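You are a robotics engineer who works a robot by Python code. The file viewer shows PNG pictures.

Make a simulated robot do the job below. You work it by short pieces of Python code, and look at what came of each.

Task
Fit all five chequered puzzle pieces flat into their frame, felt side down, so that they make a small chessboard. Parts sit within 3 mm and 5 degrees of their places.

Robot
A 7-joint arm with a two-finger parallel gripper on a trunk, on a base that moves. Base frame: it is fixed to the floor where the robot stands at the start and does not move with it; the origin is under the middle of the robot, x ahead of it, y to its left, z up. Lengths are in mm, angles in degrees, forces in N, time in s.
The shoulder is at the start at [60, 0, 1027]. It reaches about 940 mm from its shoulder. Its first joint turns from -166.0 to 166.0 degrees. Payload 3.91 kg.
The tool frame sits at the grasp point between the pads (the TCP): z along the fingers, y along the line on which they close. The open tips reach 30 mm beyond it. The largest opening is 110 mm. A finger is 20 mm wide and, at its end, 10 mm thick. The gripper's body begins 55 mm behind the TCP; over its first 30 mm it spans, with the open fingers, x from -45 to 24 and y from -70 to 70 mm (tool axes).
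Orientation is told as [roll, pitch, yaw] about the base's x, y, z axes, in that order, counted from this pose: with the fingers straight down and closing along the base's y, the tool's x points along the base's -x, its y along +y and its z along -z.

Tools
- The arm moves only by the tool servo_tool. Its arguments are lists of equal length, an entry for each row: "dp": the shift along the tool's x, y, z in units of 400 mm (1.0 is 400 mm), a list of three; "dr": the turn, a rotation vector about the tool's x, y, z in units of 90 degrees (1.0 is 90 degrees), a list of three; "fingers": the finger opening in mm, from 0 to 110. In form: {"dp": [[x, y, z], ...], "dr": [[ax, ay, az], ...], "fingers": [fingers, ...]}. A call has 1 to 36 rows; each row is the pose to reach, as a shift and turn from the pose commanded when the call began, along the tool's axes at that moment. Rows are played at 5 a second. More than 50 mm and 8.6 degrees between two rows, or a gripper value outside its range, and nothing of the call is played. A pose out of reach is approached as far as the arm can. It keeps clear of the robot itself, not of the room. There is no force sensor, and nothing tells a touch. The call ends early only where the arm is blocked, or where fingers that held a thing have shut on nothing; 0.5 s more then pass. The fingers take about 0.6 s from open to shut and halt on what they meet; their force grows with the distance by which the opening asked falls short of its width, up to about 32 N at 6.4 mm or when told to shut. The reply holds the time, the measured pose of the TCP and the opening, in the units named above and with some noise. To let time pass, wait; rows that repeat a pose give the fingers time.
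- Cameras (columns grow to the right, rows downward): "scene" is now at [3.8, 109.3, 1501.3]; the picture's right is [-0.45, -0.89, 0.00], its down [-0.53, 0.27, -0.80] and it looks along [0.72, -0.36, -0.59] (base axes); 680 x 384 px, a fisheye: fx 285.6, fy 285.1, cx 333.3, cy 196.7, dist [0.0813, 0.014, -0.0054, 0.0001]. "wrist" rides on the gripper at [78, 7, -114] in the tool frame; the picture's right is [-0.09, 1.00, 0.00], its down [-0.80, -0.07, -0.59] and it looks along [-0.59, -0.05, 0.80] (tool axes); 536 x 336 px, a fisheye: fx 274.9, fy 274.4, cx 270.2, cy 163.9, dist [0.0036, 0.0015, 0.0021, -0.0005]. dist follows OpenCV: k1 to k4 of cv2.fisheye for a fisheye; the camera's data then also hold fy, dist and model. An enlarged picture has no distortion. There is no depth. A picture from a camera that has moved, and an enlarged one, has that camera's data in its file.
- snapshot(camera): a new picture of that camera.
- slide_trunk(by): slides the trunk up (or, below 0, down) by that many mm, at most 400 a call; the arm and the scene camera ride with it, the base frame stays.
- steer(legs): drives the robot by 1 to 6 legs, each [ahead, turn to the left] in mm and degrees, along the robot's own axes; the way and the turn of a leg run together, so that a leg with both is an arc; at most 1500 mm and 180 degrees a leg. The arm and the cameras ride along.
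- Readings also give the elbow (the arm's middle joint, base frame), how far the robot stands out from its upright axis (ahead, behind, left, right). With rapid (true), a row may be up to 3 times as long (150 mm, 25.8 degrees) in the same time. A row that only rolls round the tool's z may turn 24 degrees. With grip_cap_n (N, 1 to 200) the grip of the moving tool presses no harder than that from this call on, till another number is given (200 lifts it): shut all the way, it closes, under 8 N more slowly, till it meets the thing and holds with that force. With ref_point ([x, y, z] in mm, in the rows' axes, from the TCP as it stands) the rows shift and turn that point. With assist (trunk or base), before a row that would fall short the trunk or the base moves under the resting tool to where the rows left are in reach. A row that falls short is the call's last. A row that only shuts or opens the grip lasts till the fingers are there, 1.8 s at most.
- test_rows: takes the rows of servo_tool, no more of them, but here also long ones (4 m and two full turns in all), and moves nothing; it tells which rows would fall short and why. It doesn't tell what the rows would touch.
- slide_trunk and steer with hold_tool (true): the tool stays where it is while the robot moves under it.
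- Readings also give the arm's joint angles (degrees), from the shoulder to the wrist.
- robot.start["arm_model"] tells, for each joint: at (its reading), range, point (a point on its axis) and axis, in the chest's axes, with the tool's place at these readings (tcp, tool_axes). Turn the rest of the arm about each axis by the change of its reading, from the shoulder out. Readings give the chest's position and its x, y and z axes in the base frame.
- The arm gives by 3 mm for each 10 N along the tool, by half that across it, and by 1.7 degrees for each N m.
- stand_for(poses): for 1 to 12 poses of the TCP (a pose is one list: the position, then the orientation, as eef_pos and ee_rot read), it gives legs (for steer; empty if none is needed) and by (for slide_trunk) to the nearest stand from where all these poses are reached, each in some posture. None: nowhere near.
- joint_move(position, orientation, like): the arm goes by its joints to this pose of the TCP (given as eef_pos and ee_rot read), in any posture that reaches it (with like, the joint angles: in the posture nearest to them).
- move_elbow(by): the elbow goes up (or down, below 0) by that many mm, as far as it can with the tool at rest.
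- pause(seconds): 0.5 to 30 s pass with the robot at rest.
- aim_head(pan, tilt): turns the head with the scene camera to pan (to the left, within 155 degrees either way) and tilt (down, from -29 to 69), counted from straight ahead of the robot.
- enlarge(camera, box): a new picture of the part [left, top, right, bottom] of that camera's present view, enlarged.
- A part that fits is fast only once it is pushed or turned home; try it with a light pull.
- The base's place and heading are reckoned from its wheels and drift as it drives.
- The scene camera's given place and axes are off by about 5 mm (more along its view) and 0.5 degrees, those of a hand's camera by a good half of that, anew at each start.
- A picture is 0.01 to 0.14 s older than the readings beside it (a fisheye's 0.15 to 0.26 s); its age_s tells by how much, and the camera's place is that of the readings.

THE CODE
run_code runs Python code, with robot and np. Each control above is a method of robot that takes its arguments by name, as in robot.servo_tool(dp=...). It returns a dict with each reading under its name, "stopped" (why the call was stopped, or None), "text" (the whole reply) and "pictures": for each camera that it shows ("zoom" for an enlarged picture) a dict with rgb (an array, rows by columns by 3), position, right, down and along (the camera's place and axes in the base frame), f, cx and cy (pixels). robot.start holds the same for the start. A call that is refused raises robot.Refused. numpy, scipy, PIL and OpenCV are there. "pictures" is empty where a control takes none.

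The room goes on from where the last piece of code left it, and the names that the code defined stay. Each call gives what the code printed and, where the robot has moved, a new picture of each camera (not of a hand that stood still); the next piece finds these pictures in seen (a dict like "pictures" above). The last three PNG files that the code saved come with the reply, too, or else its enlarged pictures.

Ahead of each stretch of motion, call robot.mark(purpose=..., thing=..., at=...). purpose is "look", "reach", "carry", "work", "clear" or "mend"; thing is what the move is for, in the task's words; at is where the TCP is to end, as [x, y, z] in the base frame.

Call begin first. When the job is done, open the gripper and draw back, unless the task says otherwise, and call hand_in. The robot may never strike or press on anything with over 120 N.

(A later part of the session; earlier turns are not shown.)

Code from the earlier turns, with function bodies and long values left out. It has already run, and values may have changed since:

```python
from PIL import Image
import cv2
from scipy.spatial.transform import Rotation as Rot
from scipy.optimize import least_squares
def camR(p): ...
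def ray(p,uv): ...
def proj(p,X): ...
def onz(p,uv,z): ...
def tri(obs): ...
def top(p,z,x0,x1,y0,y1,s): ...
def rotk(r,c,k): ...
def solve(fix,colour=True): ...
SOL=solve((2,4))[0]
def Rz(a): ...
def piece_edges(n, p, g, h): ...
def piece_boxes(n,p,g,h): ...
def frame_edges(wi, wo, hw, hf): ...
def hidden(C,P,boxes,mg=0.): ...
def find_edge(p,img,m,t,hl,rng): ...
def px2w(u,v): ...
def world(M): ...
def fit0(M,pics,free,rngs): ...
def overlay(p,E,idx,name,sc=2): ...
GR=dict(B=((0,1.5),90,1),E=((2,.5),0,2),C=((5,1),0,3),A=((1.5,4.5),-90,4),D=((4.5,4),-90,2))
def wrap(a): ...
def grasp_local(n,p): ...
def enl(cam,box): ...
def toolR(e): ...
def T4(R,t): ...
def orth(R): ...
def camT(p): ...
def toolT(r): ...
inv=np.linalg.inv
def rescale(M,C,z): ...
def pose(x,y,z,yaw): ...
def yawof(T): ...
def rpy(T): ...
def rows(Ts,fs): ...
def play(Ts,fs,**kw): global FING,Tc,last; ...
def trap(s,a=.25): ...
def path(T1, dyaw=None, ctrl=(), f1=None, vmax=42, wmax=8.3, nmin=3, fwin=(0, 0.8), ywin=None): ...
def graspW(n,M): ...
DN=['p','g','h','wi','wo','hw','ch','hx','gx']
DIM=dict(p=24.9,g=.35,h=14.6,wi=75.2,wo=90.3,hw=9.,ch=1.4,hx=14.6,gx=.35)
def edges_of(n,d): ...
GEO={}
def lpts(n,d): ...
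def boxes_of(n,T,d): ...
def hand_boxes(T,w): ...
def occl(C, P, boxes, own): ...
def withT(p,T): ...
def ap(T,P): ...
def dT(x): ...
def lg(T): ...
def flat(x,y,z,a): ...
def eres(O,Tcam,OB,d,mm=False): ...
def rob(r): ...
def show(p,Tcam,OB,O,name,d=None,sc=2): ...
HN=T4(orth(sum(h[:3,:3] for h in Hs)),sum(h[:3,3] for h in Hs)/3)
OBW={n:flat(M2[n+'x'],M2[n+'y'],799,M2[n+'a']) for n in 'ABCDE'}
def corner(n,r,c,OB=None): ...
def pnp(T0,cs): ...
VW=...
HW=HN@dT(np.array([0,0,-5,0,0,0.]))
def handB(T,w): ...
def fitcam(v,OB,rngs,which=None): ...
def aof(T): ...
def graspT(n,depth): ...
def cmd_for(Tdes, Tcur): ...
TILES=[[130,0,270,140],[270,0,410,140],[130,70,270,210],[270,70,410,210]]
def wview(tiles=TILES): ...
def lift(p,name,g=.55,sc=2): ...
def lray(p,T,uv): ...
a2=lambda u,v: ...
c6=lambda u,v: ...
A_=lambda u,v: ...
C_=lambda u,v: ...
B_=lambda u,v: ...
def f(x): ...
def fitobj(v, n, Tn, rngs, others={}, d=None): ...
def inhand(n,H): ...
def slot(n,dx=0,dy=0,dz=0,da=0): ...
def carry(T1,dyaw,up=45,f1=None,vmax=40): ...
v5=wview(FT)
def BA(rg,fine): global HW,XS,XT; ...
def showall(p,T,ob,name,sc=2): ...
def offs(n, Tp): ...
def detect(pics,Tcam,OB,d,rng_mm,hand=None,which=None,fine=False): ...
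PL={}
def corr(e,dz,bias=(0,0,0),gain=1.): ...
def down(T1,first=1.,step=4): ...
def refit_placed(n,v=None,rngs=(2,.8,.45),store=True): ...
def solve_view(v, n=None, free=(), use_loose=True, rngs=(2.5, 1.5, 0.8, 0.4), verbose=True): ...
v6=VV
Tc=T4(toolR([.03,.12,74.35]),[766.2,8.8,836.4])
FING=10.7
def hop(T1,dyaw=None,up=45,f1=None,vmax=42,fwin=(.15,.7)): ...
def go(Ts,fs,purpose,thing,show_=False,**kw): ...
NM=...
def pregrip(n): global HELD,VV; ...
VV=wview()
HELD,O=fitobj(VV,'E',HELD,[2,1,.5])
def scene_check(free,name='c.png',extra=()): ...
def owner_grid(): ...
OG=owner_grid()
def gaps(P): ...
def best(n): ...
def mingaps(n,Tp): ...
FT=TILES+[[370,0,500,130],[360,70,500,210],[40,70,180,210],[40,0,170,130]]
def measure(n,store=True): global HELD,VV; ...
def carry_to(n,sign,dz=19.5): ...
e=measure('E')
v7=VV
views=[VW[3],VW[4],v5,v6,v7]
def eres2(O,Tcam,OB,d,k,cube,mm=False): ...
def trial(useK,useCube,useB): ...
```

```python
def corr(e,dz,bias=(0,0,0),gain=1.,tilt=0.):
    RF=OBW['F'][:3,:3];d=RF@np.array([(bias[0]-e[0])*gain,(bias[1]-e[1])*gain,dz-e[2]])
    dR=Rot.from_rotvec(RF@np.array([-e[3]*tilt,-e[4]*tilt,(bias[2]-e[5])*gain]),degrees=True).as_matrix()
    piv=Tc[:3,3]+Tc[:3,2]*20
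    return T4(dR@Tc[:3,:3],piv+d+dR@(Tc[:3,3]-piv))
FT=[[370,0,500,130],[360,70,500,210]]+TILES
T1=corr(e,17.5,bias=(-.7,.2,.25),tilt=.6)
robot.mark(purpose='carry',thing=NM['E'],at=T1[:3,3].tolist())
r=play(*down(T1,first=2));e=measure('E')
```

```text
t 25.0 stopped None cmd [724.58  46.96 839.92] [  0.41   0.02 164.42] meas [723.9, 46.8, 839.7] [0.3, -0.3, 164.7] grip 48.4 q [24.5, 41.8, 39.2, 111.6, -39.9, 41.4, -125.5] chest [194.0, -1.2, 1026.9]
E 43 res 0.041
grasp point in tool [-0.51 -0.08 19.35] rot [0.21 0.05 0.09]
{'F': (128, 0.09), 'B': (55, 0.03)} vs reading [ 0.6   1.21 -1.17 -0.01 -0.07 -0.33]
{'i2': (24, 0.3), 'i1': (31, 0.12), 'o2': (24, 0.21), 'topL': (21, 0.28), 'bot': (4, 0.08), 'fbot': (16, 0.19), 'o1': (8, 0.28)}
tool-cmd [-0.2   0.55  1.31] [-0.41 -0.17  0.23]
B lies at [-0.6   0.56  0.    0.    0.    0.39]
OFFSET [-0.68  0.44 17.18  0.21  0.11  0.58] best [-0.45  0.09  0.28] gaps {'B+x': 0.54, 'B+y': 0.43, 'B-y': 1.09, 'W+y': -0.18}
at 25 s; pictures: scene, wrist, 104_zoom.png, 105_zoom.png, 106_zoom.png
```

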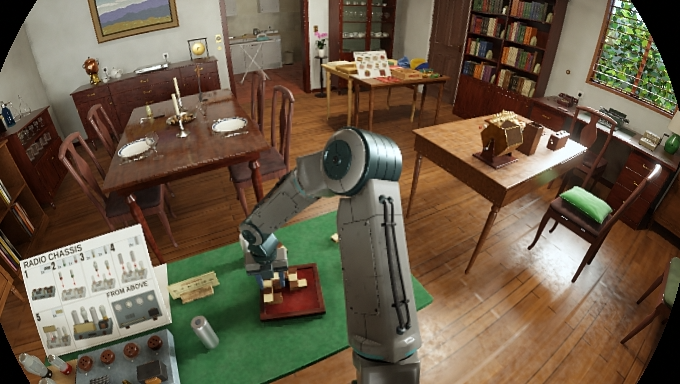

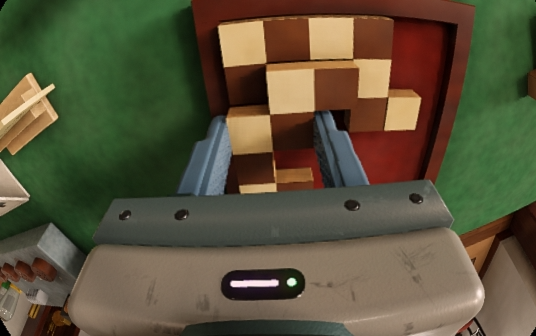

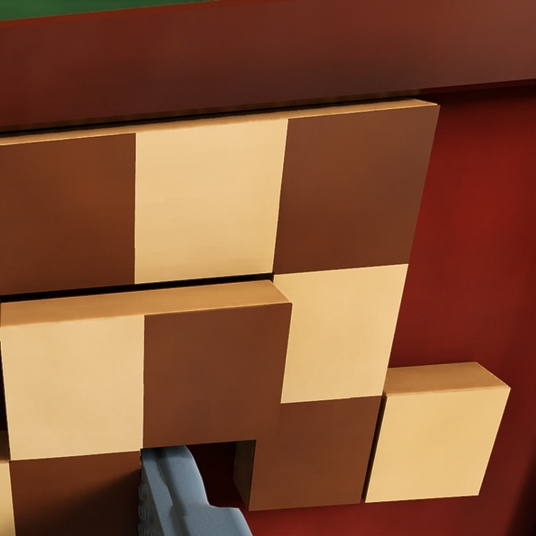

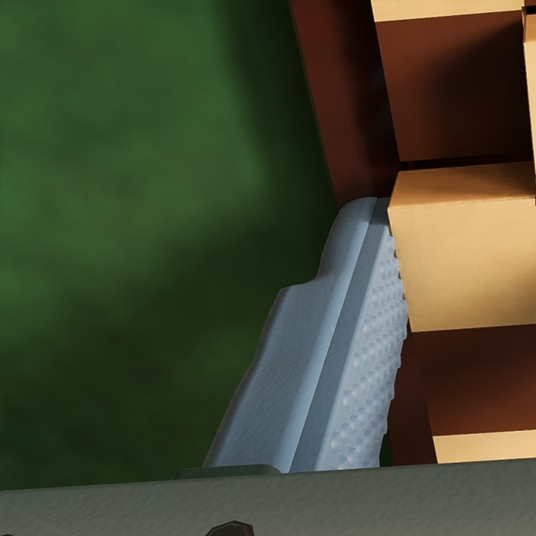

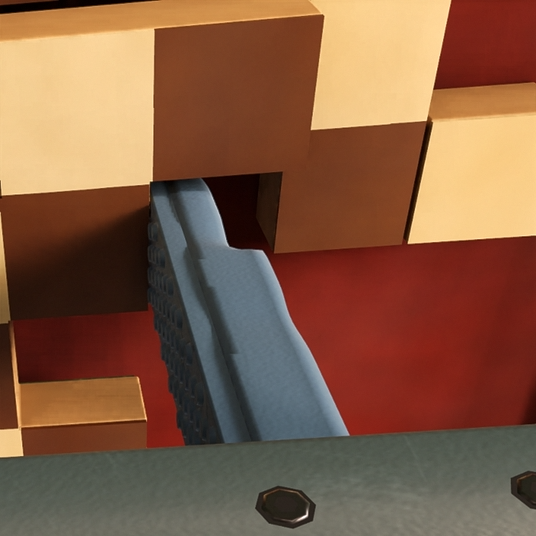

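```python
T1=corr(e,3.6,bias=(-.6,.05,.42))
r=play(*down(T1,first=2,step=3));e=measure('E')
```

```text
t 26.5 stopped None cmd [724.55  46.56 826.35] [  0.41   0.02 164.26] meas [724.5, 46.7, 828.7] [0.2, -0.3, 164.7] grip 47.9 q [23.7, 43.0, 38.1, 111.7, -41.1, 40.0, -124.7] chest [193.9, -1.2, 1026.9]
E 34 res 0.037
grasp point in tool [-0.59 -0.05 19.43] rot [0.28 0.08 0.06]
{'F': (102, 0.09), 'B': (55, 0.03)} vs reading [-0.11 -0.19 -0.24 -0.09 -0.04 -0.22]
{'i2': (17, 0.28), 'i1': (29, 0.1), 'o2': (8, 0.14), 'topL': (14, 0.28), 'bot': (3, 0.07), 'fbot': (16, 0.16), 'o1': (15, 0.06)}
tool-cmd [-0.34  0.14  1.75] [-0.41 -0.2   0.39]
B lies at [-0.53 -0.07  0.    0.    0.    0.49]
OFFSET [-0.72 -0.41  3.96  0.28  0.11  0.61] best [-0.42 -0.15  0.14] gaps {'B+x': 0.68, 'B+y': 0.62, 'B-y': 0.93, 'W+y': 0.67}
at 27 s; pictures: scene, wrist, 112_zoom.png, 113_zoom.png, 114_zoom.png
```

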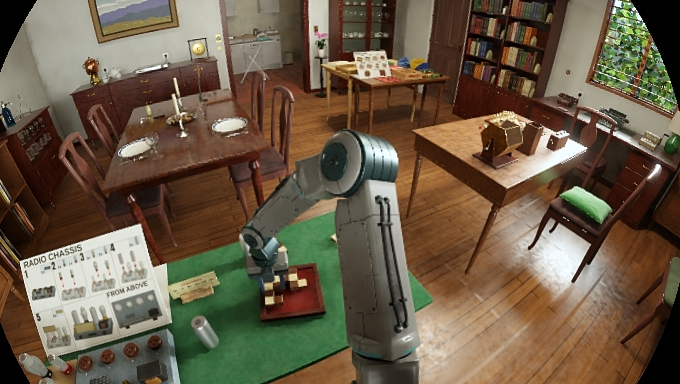

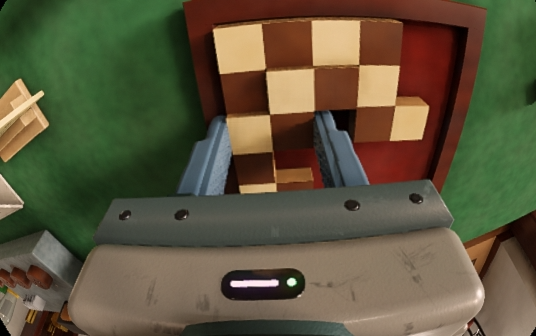

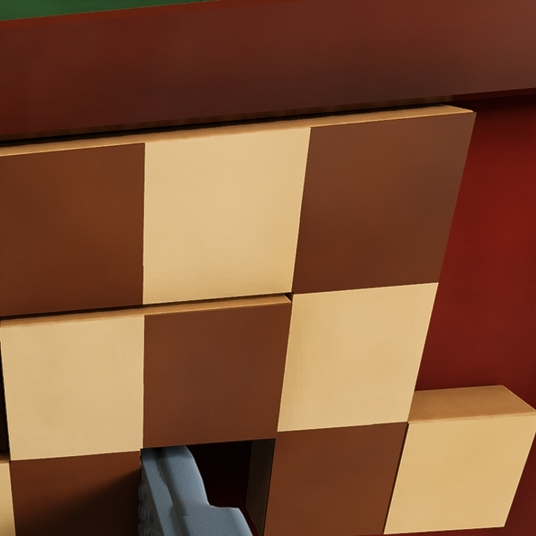

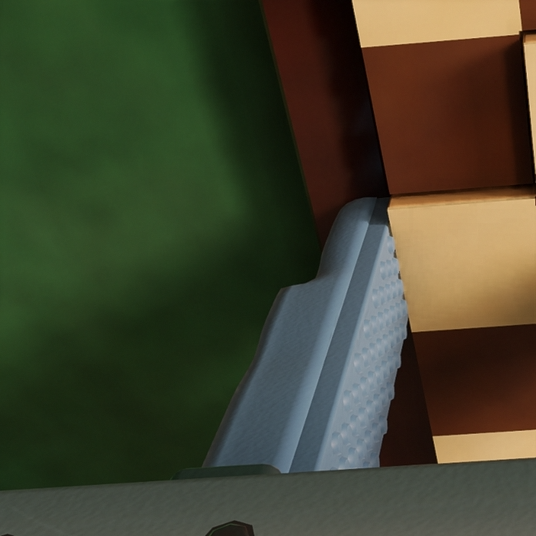

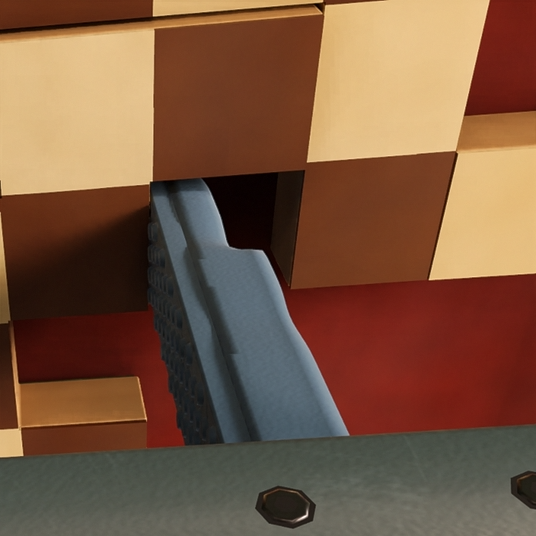

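```python
def lin(T1,n):
    D=lg(inv(Tc)@T1);return [Tc@dT(D*(i+1)/n) for i in range(n)],[FING]*n
T1=corr(e,3.6,bias=(.6,.1,0.))
r=play(*lin(T1,3));e=measure('E')
```

```text
t 27.6 stopped None cmd [725.96  46.69 825.99] [  0.41   0.02 163.65] meas [725.4, 45.7, 829.1] [-0.1, -0.2, 163.7] grip 48.5 q [23.7, 43.1, 37.9, 111.5, -40.9, 39.8, -124.1] chest [193.7, -1.1, 1026.9]
E 34 res 0.035
grasp point in tool [-0.59 -0.05 19.42] rot [0.28 0.08 0.06]
{'F': (111, 0.09), 'B': (54, 0.03)} vs reading [-0.4   0.12  0.22 -0.15 -0.14 -0.18]
{'i2': (17, 0.19), 'i1': (28, 0.1), 'o2': (6, 0.21), 'topL': (17, 0.31), 'bot': (3, 0.09), 'fbot': (16, 0.16), 'o1': (24, 0.11)}
tool-cmd [-0.55 -0.56  1.8 ] [-0.7  -0.15  0.11]
B lies at [-0.05 -0.28  0.    0.    0.   -0.1 ]
OFFSET [ 0.62 -0.52  3.65  0.57  0.06 -0.28] best [ 0.06 -0.16 -0.08] gaps {'B+x': 0.1, 'B+y': 1.18, 'B-y': 0.35, 'W+y': 0.63}
at 28 s; pictures: scene, wrist, 120_zoom.png, 121_zoom.png, 122_zoom.png
```

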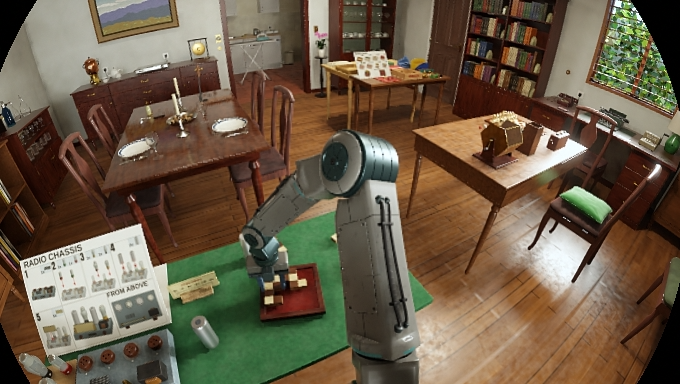

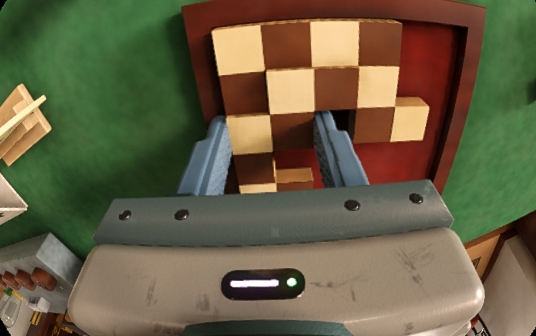

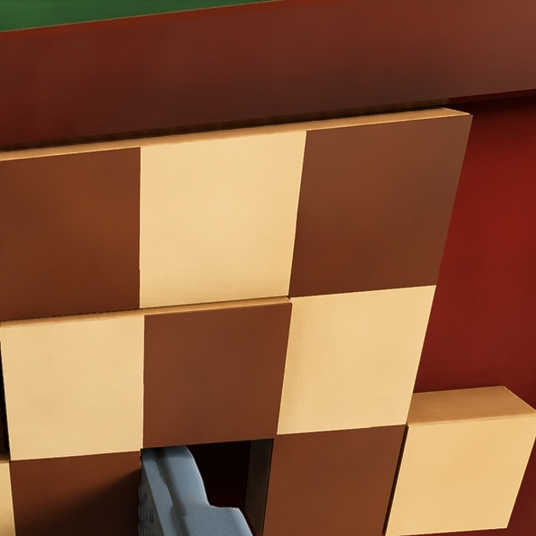

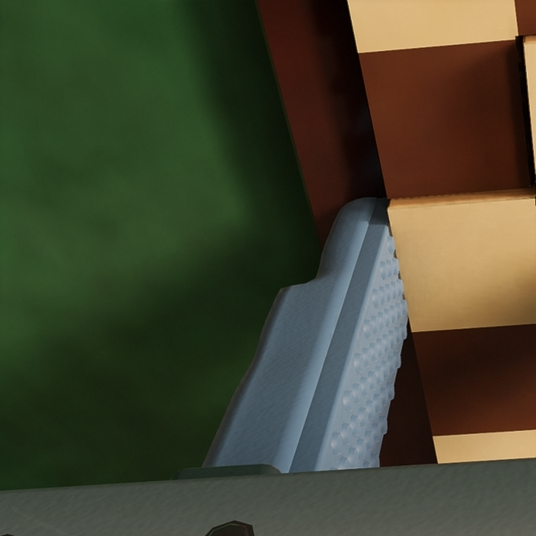

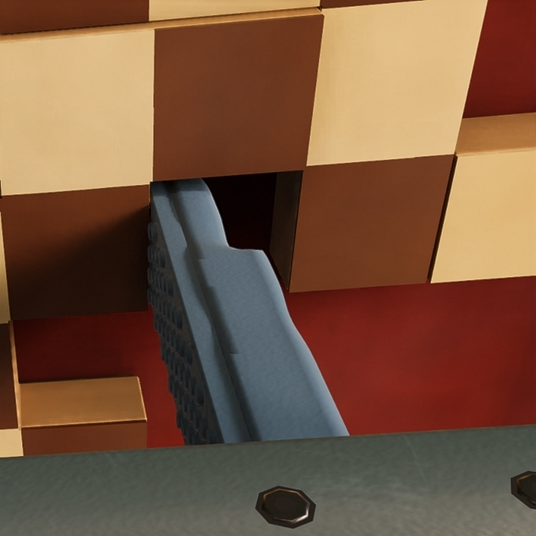

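```python
T1=corr(e,3.6,bias=(.6,-.05,-.2))
robot.mark(purpose='clear',thing=NM['E'],at=T1[:3,3].tolist())
r=play([T1,T1],[FING,58])
PL['E']=slot('E',.6,-.2,0,-.2)
T1=graspT('C',8.8)
r=go(*hop(T1,f1=96,up=50,vmax=38,fwin=(.2,.7)),'reach',NM['C'])
pregrip('C')
pl=scene_check('BE')
```

```text
t 28.3 stopped None cmd [726.08  47.15 825.94] [  0.41   0.02 163.73] meas [726.0, 47.1, 827.8] [0.3, 0.0, 163.6] grip 57.6 q [23.3, 43.1, 37.8, 111.3, -41.0, 40.1, -123.8] chest [193.8, -1.2, 1026.9]
t 31.8 stopped None cmd [ 839.58 -298.98  815.75] [  0.     0.   108.11] meas [838.5, -299.0, 816.9] [0.1, 0.0, 108.4] grip 96.4 q [40.0, 62.0, 25.8, 65.1, -26.8, 58.6, -120.8] chest [194.0, -1.2, 1026.9]
C 48 res 0.032
grasp point in tool [ 1.23 -1.34 20.97] rot [-0.03 -0.54 -0.07]
vs expected [ 1.26 -2.33  0.98  0.44  0.18  0.16]
scene {'E': (30, 0.07), 'F': (58, 0.06), 'B': (28, 0.06)} frame shift [-1.07 -0.2   0.9  -0.03 -0.2  -0.06]
B lies at [ 0.32 -0.17  0.    0.    0.   -0.13]
E lies at [ 0.89 -0.58  0.    0.    0.   -0.19]
at 32 s; pictures: scene, wrist, o1.png, c.png
```

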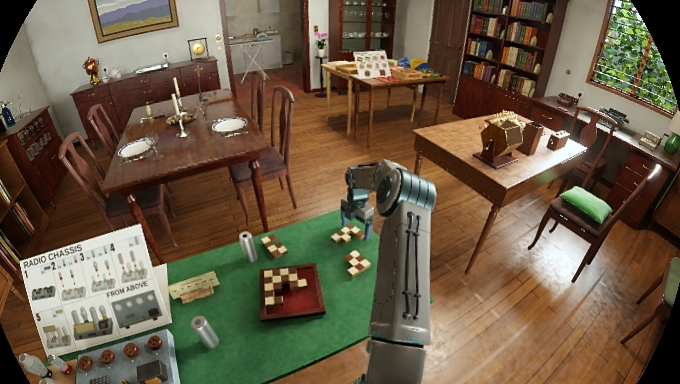

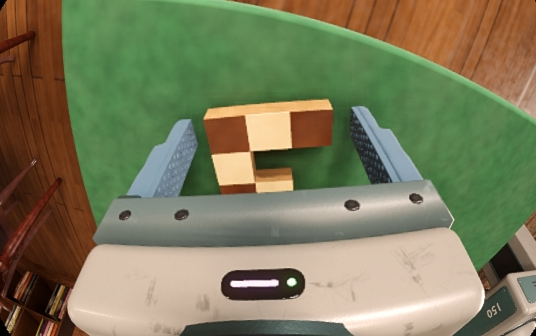

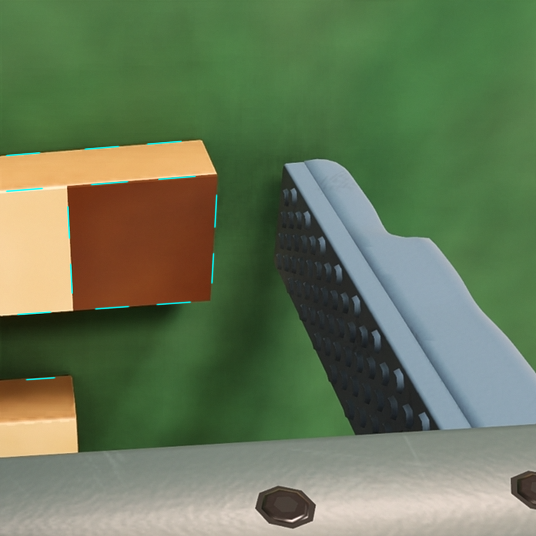

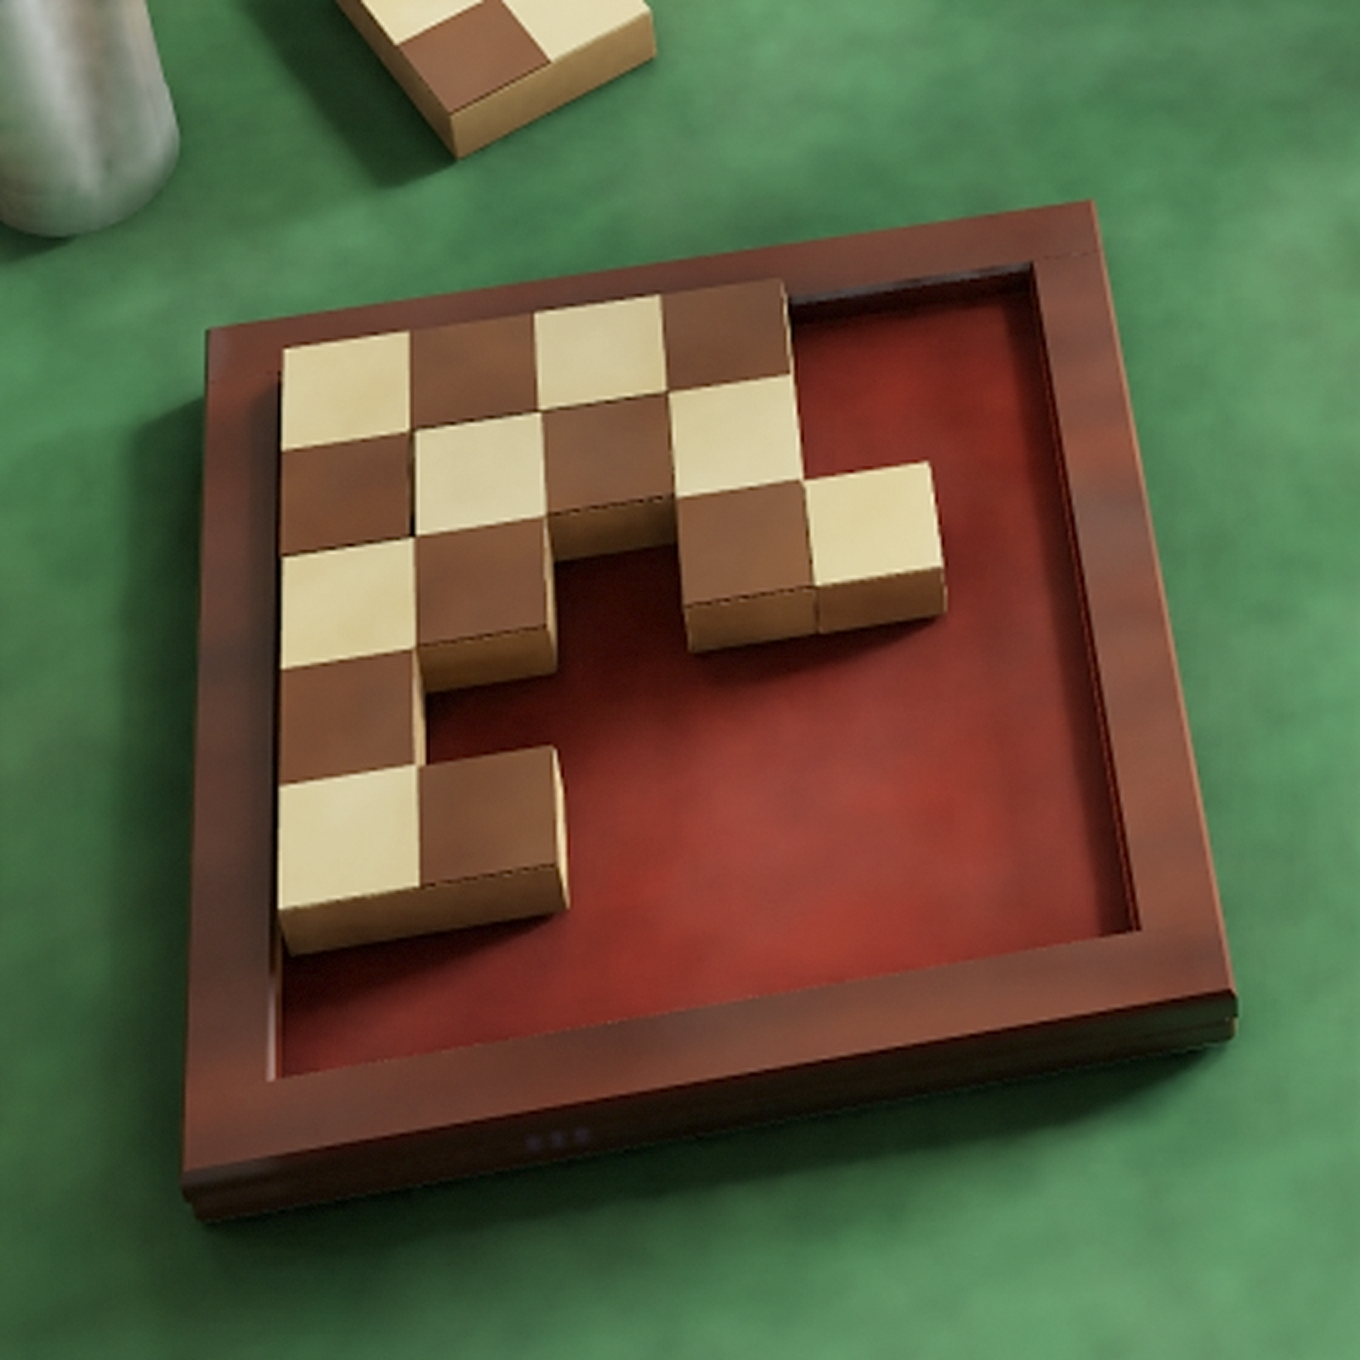

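```python
PL['B']=slot('B',.1,-.3,0,-.12);PL['E']=slot('E',.7,-.6,0,-.2)
def grip(n,xgoal=0.):
    global VV,HELD
    l,_=grasp_local(n,25.);g=ap(HW@HELD,l[None])[0];w=GR[n][2]*25-.8
    T1=Tc@dT(np.array([g[0]-xgoal,g[1],0,0,0,0]))
    robot.mark(purpose='reach',thing=NM[n],at=T1[:3,3].tolist())
    r=play([T1,T1],[w+5,w-7.2])
    VV=wview();HELD,O=fitobj(VV,n,HELD,[3,1.5,.5]);inhand(n,HELD)
    assert abs(r['grip_width']-w)<2.5
grip('C',.8)
r=go(*carry_to('C',-1,dz=19),'carry',NM['C'])
FT=[[370,60,500,190],[130,0,270,140],[270,0,410,140],[400,90,520,210],[130,70,270,210],[270,70,410,210]]
e=measure('C',store=False)
```

```text
t 32.8 stopped None cmd [ 840.99 -298.97  815.75] [  0.     0.   108.11] meas [839.7, -299.0, 815.1] [0.1, 0.0, 108.4] grip 73.7 q [39.8, 62.3, 25.8, 64.5, -26.8, 58.9, -120.9] chest [194.0, -1.2, 1026.9]
C 41 res 0.032
grasp point in tool [ 0.19  0.03 20.44] rot [-0.16 -0.58  0.21]
t 37.5 stopped None cmd [651.17  55.04 844.15] [  0.     0.   -16.02] meas [649.9, 54.0, 846.2] [0.0, 0.2, -15.6] grip 73.6 q [-7.3, 27.4, 0.8, 125.8, -0.6, 27.0, 24.3] chest [194.8, -0.4, 1025.7]
C 40 res 0.038
grasp point in tool [ 0.12  0.02 20.54] rot [-0.04 -0.59  0.25]
{'E': (5, 0.02), 'F': (60, 0.06)} vs reading [ 1.82  0.9  -1.13 -0.02  0.07 -0.05]
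{'i2': (30, 0.06), 'i1': (5, 0.09), 'o2': (16, 0.16), 'fbot': (6, 0.15), 'o1': (3, 0.24)}
tool-cmd [0.34 1.7  2.78] [0.05 0.27 0.13]
B lies at [ 0.1  -0.3   0.    0.    0.   -0.12]
E lies at [2.15 0.36 0.   0.   0.   0.07]
OFFSET [ 0.58  1.66 21.68  0.09 -0.32 -0.11] best [ 0.54 -0.12 -0.21] gaps {'B-y': 2.51, 'E-x': 0.71, 'E+x': 0.82, 'E+y': -1.33, 'W-x': 0.91, 'W+y': -1.28}
at 38 s; pictures: scene, wrist, 143_zoom.png, 144_zoom.png, 145_zoom.png
```

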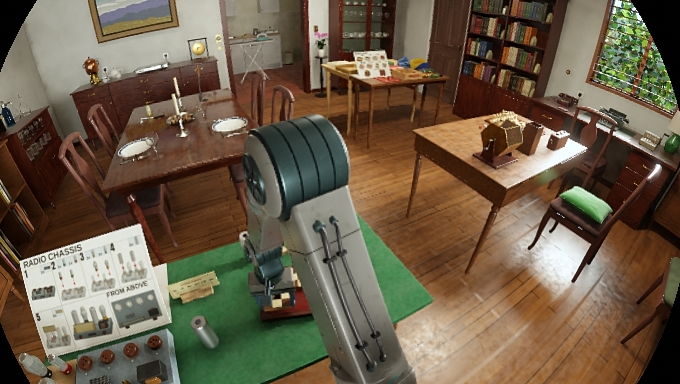

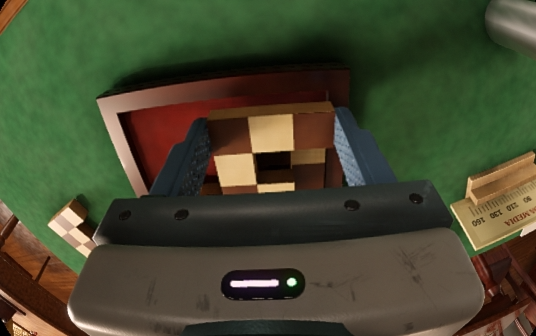

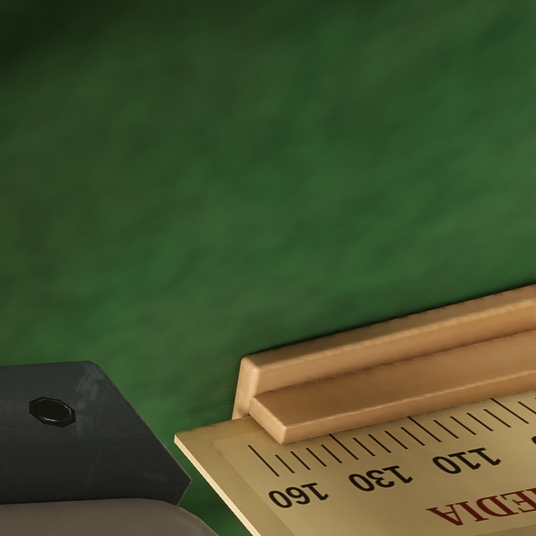

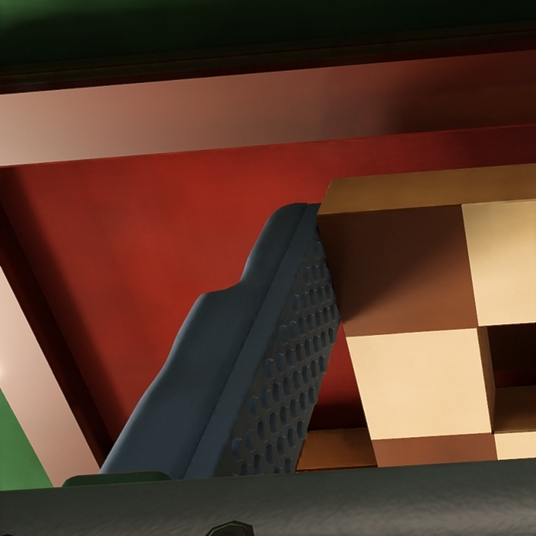

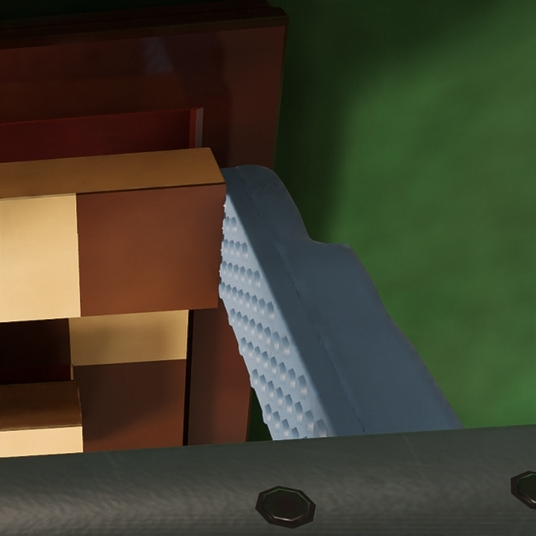

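```python
FT=[[80,70,200,190],[40,160,120,240],[160,55,280,175],[255,55,375,175],[200,110,290,200],[260,110,350,200]]
def measure(n,free=''):
    global HELD,VV
    VV=v=wview(FT)
    if n: HELD,Oh=fitobj(v,n,HELD,[2.5,1,.5]);inhand(n,HELD)
    solve_view(v,n,free=free)
    for m in free: PL[m]=v['pl'][m]
    if n:
        Tp=inv(OBW['F'])@v['T']@HELD;e=offs(n,Tp);print('OFFSET',e,'best',best(n),'gaps',mingaps(n,Tp));return e
e=measure('C')
def showv(i,name):
    p=VV['pics'][i];show({**p,'rgb':(255*(p['rgb']/255.)**.55).astype(np.uint8)},VV['T'],VV['ob'],VV['O'],name)
showv(0,'a.png');showv(3,'b.png');lift(enl('scene',[252,268,312,328]),'c.png',g=.6)
```

```text
C 57 res 0.046
grasp point in tool [ 0.09  0.03 20.37] rot [-0.05  0.11  0.26]
{'E': (10, 0.09), 'F': (52, 0.13)} vs reading [ 2.47  0.27  0.76  0.04 -0.27 -0.41]
{'i2': (21, 0.33), 'i1': (5, 0.26), 'o2': (15, 0.2), 'fbot': (5, 0.12), 'o1': (6, 0.17)}
tool-cmd [0.71 1.33 0.79] [-0.43  0.37  0.23]
OFFSET [ 1.03  1.26 19.86 -0.38  0.48 -0.03] best [ 0.54 -0.12 -0.21] gaps {'B-y': 2.19, 'E-x': 1.14, 'E+x': 0.32, 'E+y': -1.05, 'W-x': 1.41, 'W+y': -0.86}
at 38 s; pictures: a.png, b.png, c.png
```

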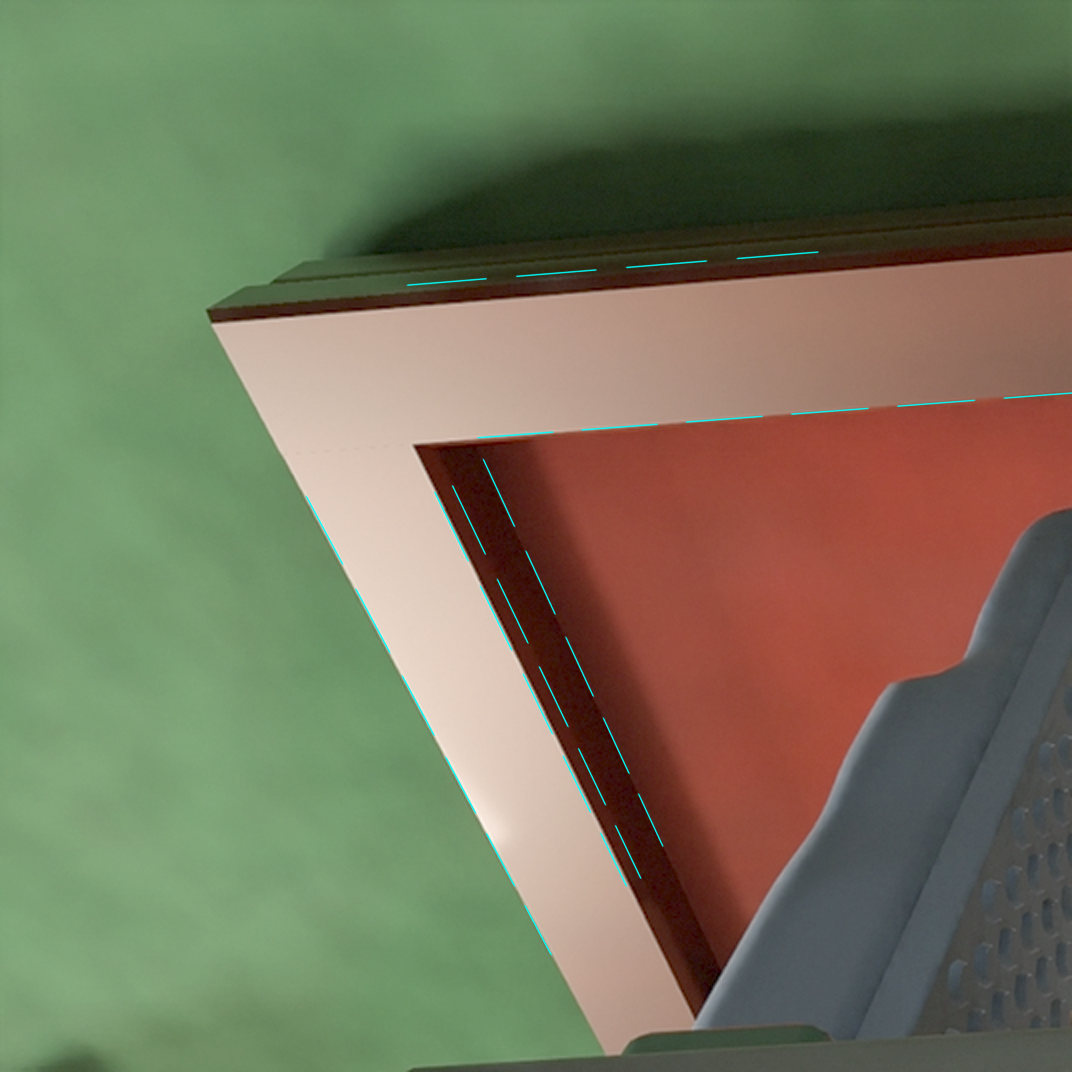

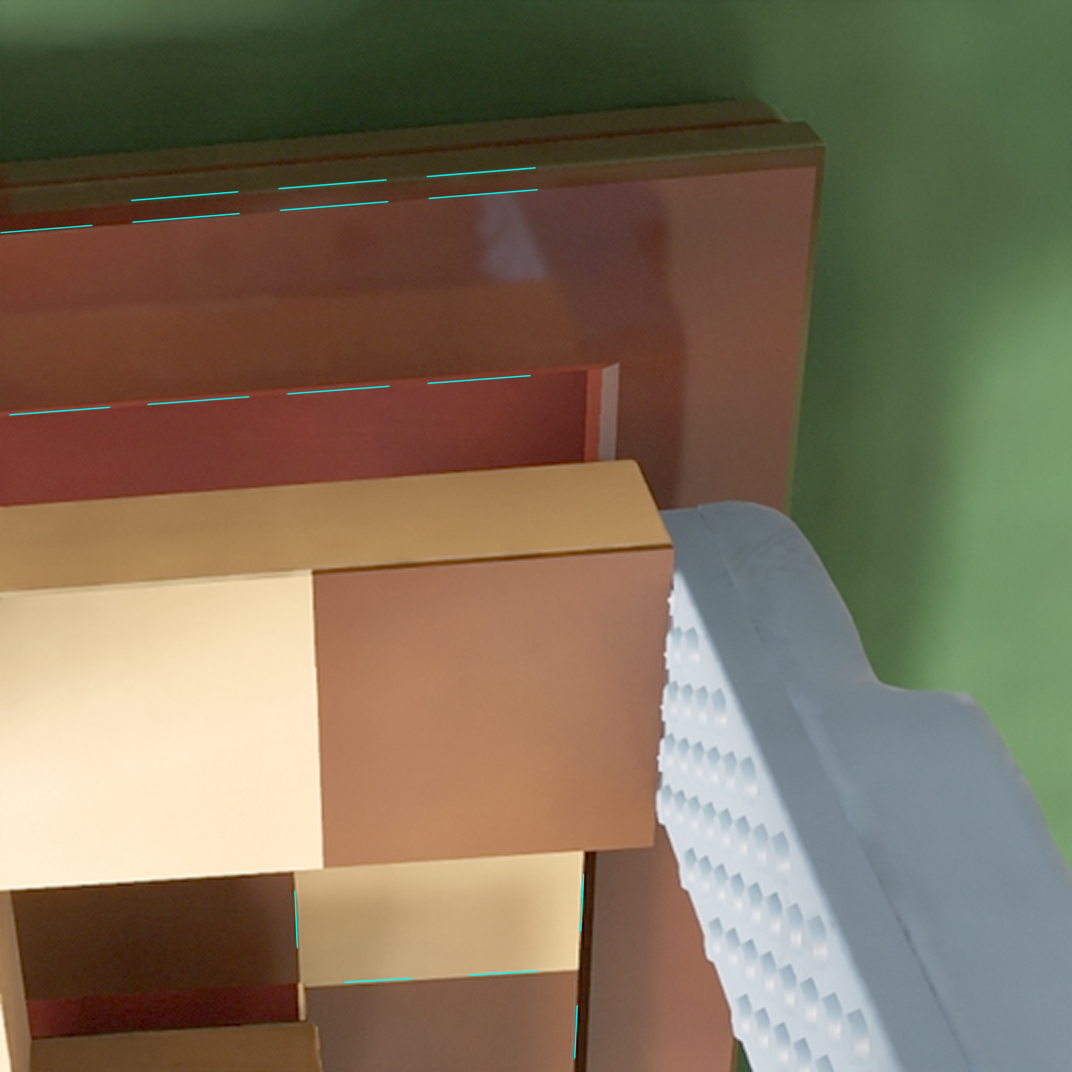

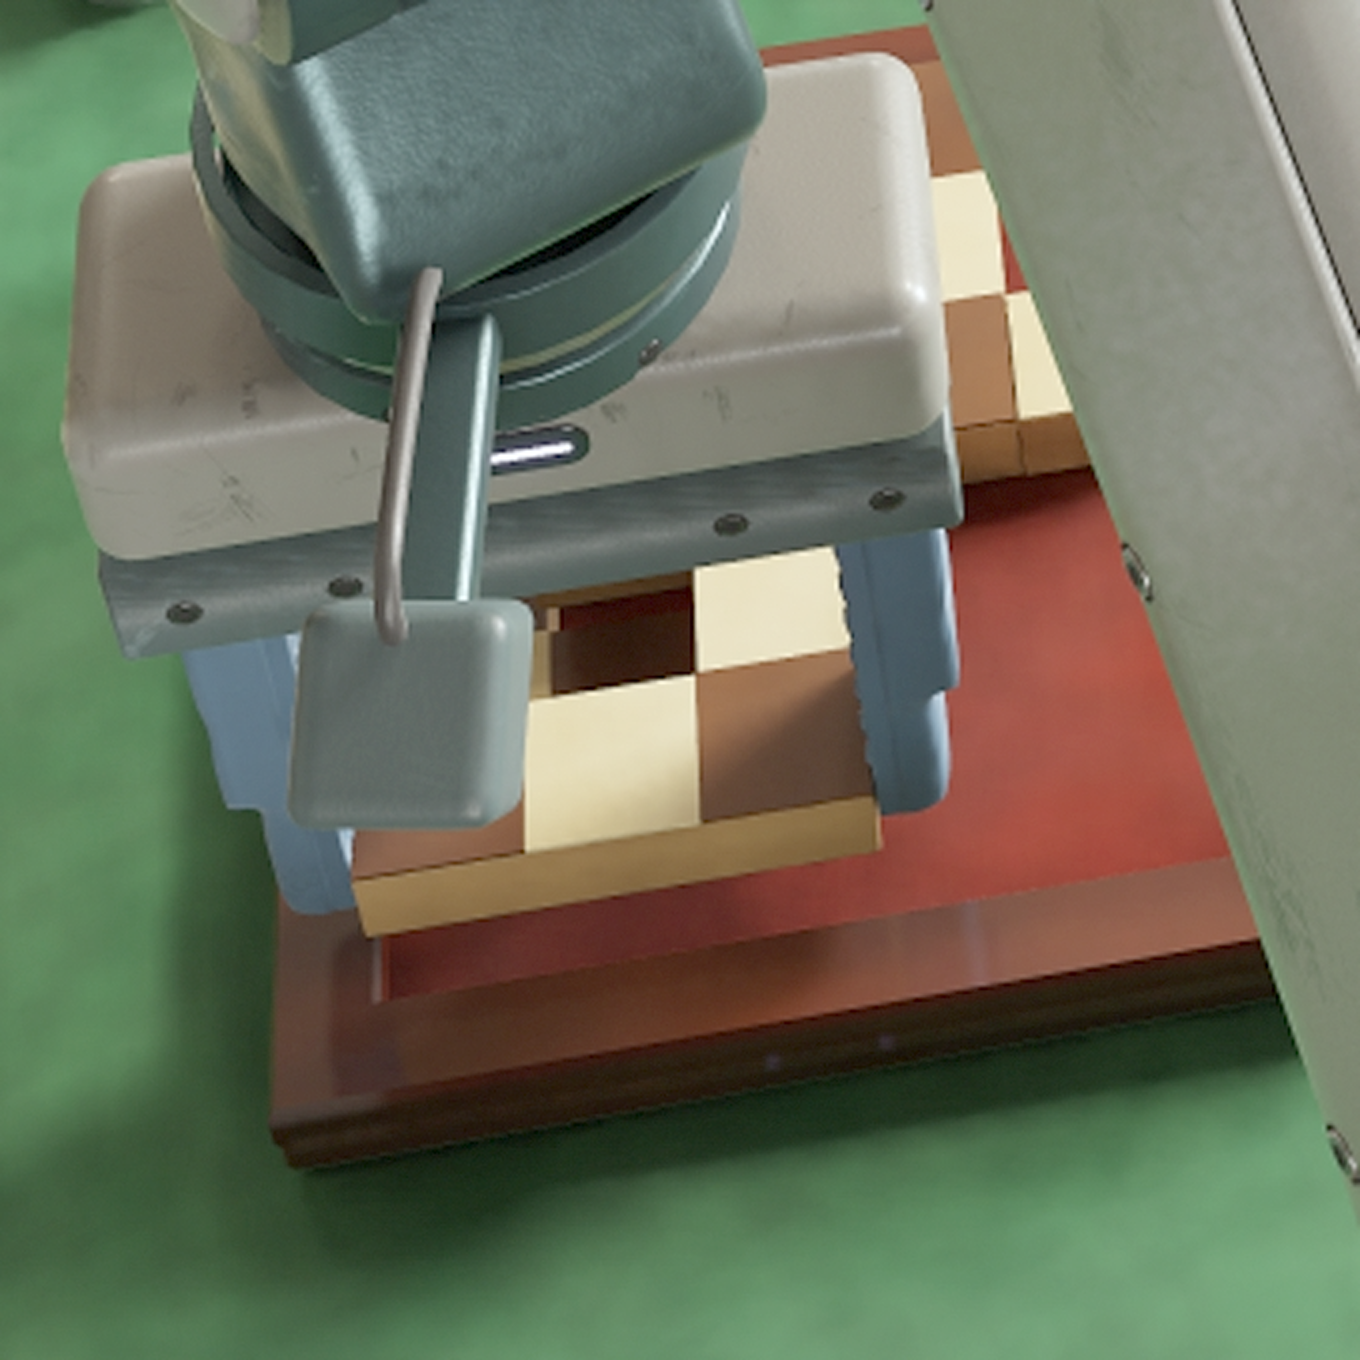

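```python
def tile_off(a,b):
    def ext(p): return np.array([(6-p['cx'])/p['f'],(6-p['cy'])/p['f'],(529-p['cx'])/p['f'],(529-p['cy'])/p['f']])
    ea,eb=ext(a),ext(b);lo=np.maximum(ea[:2],eb[:2]);hi=np.minimum(ea[2:],eb[2:])
    if (hi-lo).min()<.08: return None
    X,Y=np.meshgrid(np.arange(lo[0],hi[0],1e-3),np.arange(lo[1],hi[1],1e-3))
    I=[cv2.remap(cv2.cvtColor(p['rgb'],cv2.COLOR_RGB2GRAY).astype(np.float32),(X*p['f']+p['cx']).astype(np.float32),(Y*p['f']+p['cy']).astype(np.float32),cv2.INTER_CUBIC) for p in(a,b)]
    try: cc,w=cv2.findTransformECC(I[0],I[1],np.eye(2,3,dtype=np.float32),cv2.MOTION_TRANSLATION,(3,100,1e-6),None,5)
    except Exception as ex: return None
    return w[:,2],round(cc,3)
ps=VV['pics']+[enl('wrist',b) for b in([130,70,270,210],[270,70,410,210],[130,20,400,290])]
for i,p in enumerate(ps): print(i,p['f'],p['cx'],p['cy'],p['position'],p['age_s'])
for i in range(len(ps)):
    for j in range(i+1,len(ps)):
        o=tile_off(ps[i],ps[j])
        if o: print(i,j,o)
Image.fromarray(ps[-1]['rgb']).save('a.png')
```

```text
0 884.2 767.4 407.3 [577.9  83.4 959.7] 0.171
1 998.9 1142.3 87.9 [577.9  83.4 959.7] 0.171
2 1100.2 493.9 488.7 [577.9  83.4 959.7] 0.171
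3 1107.6 65.1 488.9 [577.9  83.4 959.7] 0.171
4 1580.8 419.1 321.7 [577.9  83.4 959.7] 0.171
5 1574.2 59.4 321.9 [577.9  83.4 959.7] 0.171
6 919.1 536.7 362.5 [577.9  83.4 959.7] 0.171
7 919.1 0.7 362.5 [577.9  83.4 959.7] 0.171
8 450.0 280.2 289.0 [577.9  83.4 959.7] 0.171
0 1 (array([-0.31, -0.07], dtype=float32), 0.992)
0 2 (array([-0.37, -0.04], dtype=float32), 0.996)
0 6 (array([-0.29, -0.18], dtype=float32), 0.997)
0 8 (array([-0.33, -0.62], dtype=float32), 0.996)
2 3 (array([0.11, 0.5 ], dtype=float32), 1.0)
2 4 (array([0.22, 0.28], dtype=float32), 0.997)
2 6 (array([0.08, 0.07], dtype=float32), 0.999)
2 8 (array([-0.3 , -0.15], dtype=float32), 0.998)
3 4 (array([ 0.2 , -0.29], dtype=float32), 0.998)
3 5 (array([ 0.08, -0.05], dtype=float32), 0.997)
3 7 (array([-0.34, -0.3 ], dtype=float32), 0.998)
3 8 (array([-0.69, -0.45], dtype=float32), 0.999)
4 5 (array([-0.89,  0.47], dtype=float32), 1.0)
4 6 (array([-0.12,  0.  ], dtype=float32), 0.998)
4 8 (array([-0.5 , -0.21], dtype=float32), 0.998)
5 7 (array([-0.38, -0.3 ], dtype=float32), 0.997)
5 8 (array([-0.79, -0.52], dtype=float32), 0.997)
6 8 (array([-0.26, -0.36], dtype=float32), 0.998)
7 8 (array([-0.39, -0.28], dtype=float32), 0.997)
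at 38 s; pictures: a.png
```

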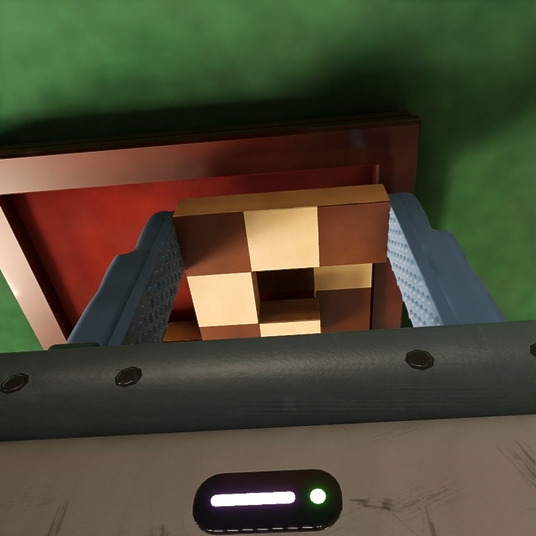

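```python
_enl=enl
def enl(cam,box):
    p=dict(_enl(cam,box))
    if cam=='wrist': p['cx']-=.5;p['cy']-=.5
    return p
for p in VV['pics']: p['cx']-=.5;p['cy']-=.5
p0,p3=VV['pics'][0],VV['pics'][3]
PT=[(p0,(212,323),(-89.7,-89.7,-8)),(p0,(413,444),(-76.2,-76.2,-8)),(p0,(695,1020),(None,-76.2,-8)),(p0,(606,1054),(None,-89.7,-8)),(p0,(1070,251),(-89.7,None,-8)),
(p3,(619,363),(-76.2,76.2,-8)),(p3,(602,370),(-75,75,-9.4)),(p3,(815,166),(-89.7,89.7,-8)),(p3,(826,145),(-90.9,90.9,-9.4)),(p3,(596,852),(None,76.2,-8)),(p3,(586,1070),(None,76.2,-8))]
T0=inv(OBW['F'])@VV['G']@inv(HN)@HW
for pr in(.12,.5):
    def f(x):
        r=[]
        for p,uv,X in PT:
            q=onz(withT(p,T0@dT(x)),a2(*uv),X[2])[0];r+=[(q[k]-X[k])/.1 for k in(0,1) if X[k] is not None]
        return np.r_[r,x/[3,3,3,pr,pr,pr]]
    s=least_squares(f,np.zeros(6));T=T0@dT(s.x);print(s.x,s.fun[:-6]*.1)
    print(' E pts',onz(withT(p3,T),[a2(579,969),a2(298,983)],0)-[[-25,74.6,0],[-25.4,50,0]],' C',offs('C',T@HELD))
```

```text
[ 0.52 -0.24  0.24 -0.08  0.06 -0.08] [-0.13 -0.13  0.18  0.13  0.12 -0.06 -0.14  0.19 -0.08 -0.    0.09 -0.13  0.09  0.04 -0.07 -0.06 -0.03]
 E pts [[ 1.08 -1.01  0.  ]
 [ 0.98 -1.22  0.  ]]  C [ 0.53  0.35 20.15  0.07  0.32 -0.11]
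[ 0.14 -0.39  0.09 -0.15  0.16 -0.05] [-0.12 -0.11  0.18  0.13  0.09 -0.07 -0.15  0.2  -0.1   0.01  0.07 -0.14  0.08  0.03 -0.08 -0.04  0.01]
 E pts [[ 1.18 -1.    0.  ]
 [ 1.07 -1.25  0.  ]]  C [ 0.46  0.26 20.28  0.16  0.25 -0.07]
at 38 s; pictures: none, as the robot has not moved
```

```python
# extra short edge samples near the frame's corners
def more_edges(d):
    E=[];zf=-d['hx'];zw=zf+d['hw'];ch=d['ch']
    for dr,dc in((1,0),(0,1),(-1,0),(0,-1)):
        nn=np.array([-dr,-dc,0.]);t=np.array([dc,-dr,0.])
        for s in(-72.5,72.5): E+=[(nn*(d['wi']+ch)+t*s+[0,0,zw],t,1.5,'i1',-nn),(nn*d['wi']+t*s+[0,0,zw-ch-.2],t,1.5,'i2',-nn)]
        for s in(-85,-79,-73,73,79,85): E+=[(nn*(d['wo']-ch)+t*s+[0,0,zw],t,2.5,'o1',nn),(nn*d['wo']+t*s+[0,0,zw-ch-.2],t,2.5,'o2',nn)]
    return E
z={k:0. for k in DN};E=more_edges(z);c0=np.array([x[0] for x in E]);co=np.stack([np.array([x[0] for x in more_edges({**z,k:1.})])-c0 for k in DN],2)
G=GEO['F'];G['c0']=np.r_[G['c0'],c0];G['co']=np.r_[G['co'],co];G['t']=np.r_[G['t'],[x[1] for x in E]];G['hl']+=[x[2] for x in E];G['k']+=[x[3] for x in E];G['nn']=np.r_[G['nn'],[x[4] for x in E]]
DIM.update(wi=75.,wo=90.95,hw=6.55)
def solve_view(v,n=None,free=(),use_loose=False,rngs=(2.5,1.5,.8,.55,.4),Tinit=None,sp=.3):
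    loose=[m for m in 'ABCDE' if m not in PL and m!=n]
    T0=v['G']@inv(HN)@HW;v['T']=(T0 if Tinit is None else Tinit).copy();xp=np.zeros(3*len(free))
    def mk(x):
        q=dict(PL)
        for j,m in enumerate(free):
            l,_=grasp_local(m,25.);q[m]=PL[m]@flat(l[0]+x[3*j],l[1]+x[1+3*j],0,x[2+3*j])@flat(-l[0],-l[1],0,0)
        return q,{'F':OBW['F'],**{m:OBW['F']@q[m] for m in q},**{m:OBW[m] for m in loose}}
    for rg in rngs:
        _,ob=mk(xp)
        if n: ob[n]=v['T']@HELD
        O=detect(v['pics'],v['T'],ob,DIM,rg,handB(v['T'],v['w']),['F']+list(PL)+(loose if use_loose else []),fine=rg<.6)
        for m in O:
            if m in loose: O[m][3]=O[m][3]*.4
        if 'F' in O: O['F'][3]=O['F'][3]*np.array([1. if k in('topL','bot') else .7 for k in O['F'][5]])
        def f(x):
            r=eres(O,v['T']@dT(x[:6]),mk(x[6:])[1],DIM);r=np.sign(r)*np.sqrt(2*(np.sqrt(1+r*r)-1))
            return np.r_[r,lg(inv(T0)@v['T']@dT(x[:6]))/[1.5,1.5,1.5,.15,.15,.2],x[6:]/sp]
        s=least_squares(f,np.r_[np.zeros(6),xp],diff_step=None)
        v['T']=v['T']@dT(s.x[:6]);xp=s.x[6:];pl,ob2=mk(xp);ob.update(ob2)
    v['O']=O;v['ob']=ob;v['pl']=pl
    print({m:(len(O[m][0]),round(float(np.percentile(abs(eres({m:O[m]},v['T'],ob,DIM,True)),80)),2)) for m in O},'vs reading',lg(inv(T0)@v['T']))
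    cur=v['T']@inv(HW);print('tool-cmd',cur[:3,3]-v['Tc'][:3,3],wrap(rpy(cur)-rpy(v['Tc'])))
    for m in free: print(m,'lies at',offs(m,pl[m])[[0,1,5]])
def report(n):
    Tp=inv(OBW['F'])@VV['T']@HELD;e=offs(n,Tp);keep=dict(PL);PL.update(VV['pl']);print('OFFSET',e,'best',best(n),'gaps',mingaps(n,Tp));PL.update(keep);return e
def measure(n,free='',track=True,store=False):
    global HELD,VV
    Ti=VV['T']@inv(HW)@inv(VV['Tc'])@Tc@HW if track else None
    VV=v=wview(FT)
    HELD,Oh=fitobj(v,n,HELD,[2.5,1,.5]);inhand(n,HELD)
    solve_view(v,n,free=free,Tinit=Ti)
    if store: PL.update(v['pl'])
    return report(n)
HELD,_=fitobj(VV,'C',HELD,[.5,.4]);inhand('C',HELD)
solve_view(VV,'C',free='E',Tinit=OBW['F']@T,rngs=(.8,.55,.4));e=report('C')
T1=corr(e,17.4,bias=(.85,-.6,-.2),tilt=.5)
robot.mark(purpose='carry',thing=NM['C'],at=T1[:3,3].tolist())
r=play(*lin(T1,3));e=measure('C','E')
showv(0,'a.png');showv(3,'b.png');showv(4,'c.png')
```

```text
C 57 res 0.051
grasp point in tool [ 0.02  0.09 20.36] rot [-0.06  0.09  0.25]
{'E': (10, 0.03), 'F': (91, 0.26)} vs reading [ 0.27 -0.38  0.23 -0.18  0.15 -0.08]
tool-cmd [-0.05  0.42  1.15] [0.09 0.11 0.2 ]
E lies at [ 1.24 -1.05 -0.04]
OFFSET [ 0.71  0.41 20.22  0.15  0.2  -0.04] best [ 1.09 -0.5  -0.12] gaps {'B-y': 1.33, 'E-x': 0.28, 'E+x': 1.32, 'E+y': -0.6, 'W-x': 1.08, 'W+y': -0.02}
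t 38.6 stopped None cmd [651.01  54.07 841.33] [ -0.07  -0.1  -16.18] meas [650.0, 55.5, 841.2] [0.0, 0.2, -16.1] grip 73.6 q [-7.3, 27.8, 0.7, 125.8, -0.5, 26.5, 24.4] chest [194.8, -0.4, 1025.7]
C 57 res 0.049
grasp point in tool [ 0.01  0.09 20.37] rot [-0.06  0.08  0.25]
{'E': (8, 0.04), 'F': (73, 0.25)} vs reading [ 0.96 -1.54  0.34 -0.12  0.32 -0.4 ]
tool-cmd [0.21 0.35 0.85] [0.12 0.25 0.32]
E lies at [ 1.41 -1.09 -0.05]
OFFSET [ 1.08 -0.58 17.09  0.1   0.23 -0.08] best [ 1.26 -0.52 -0.13] gaps {'B-y': 0.3, 'E-x': 0.47, 'E+x': 1.1, 'E+y': 0.37, 'W-x': 1.43, 'W+y': 0.96}
at 39 s; pictures: scene, wrist, a.png, b.png, c.png
```

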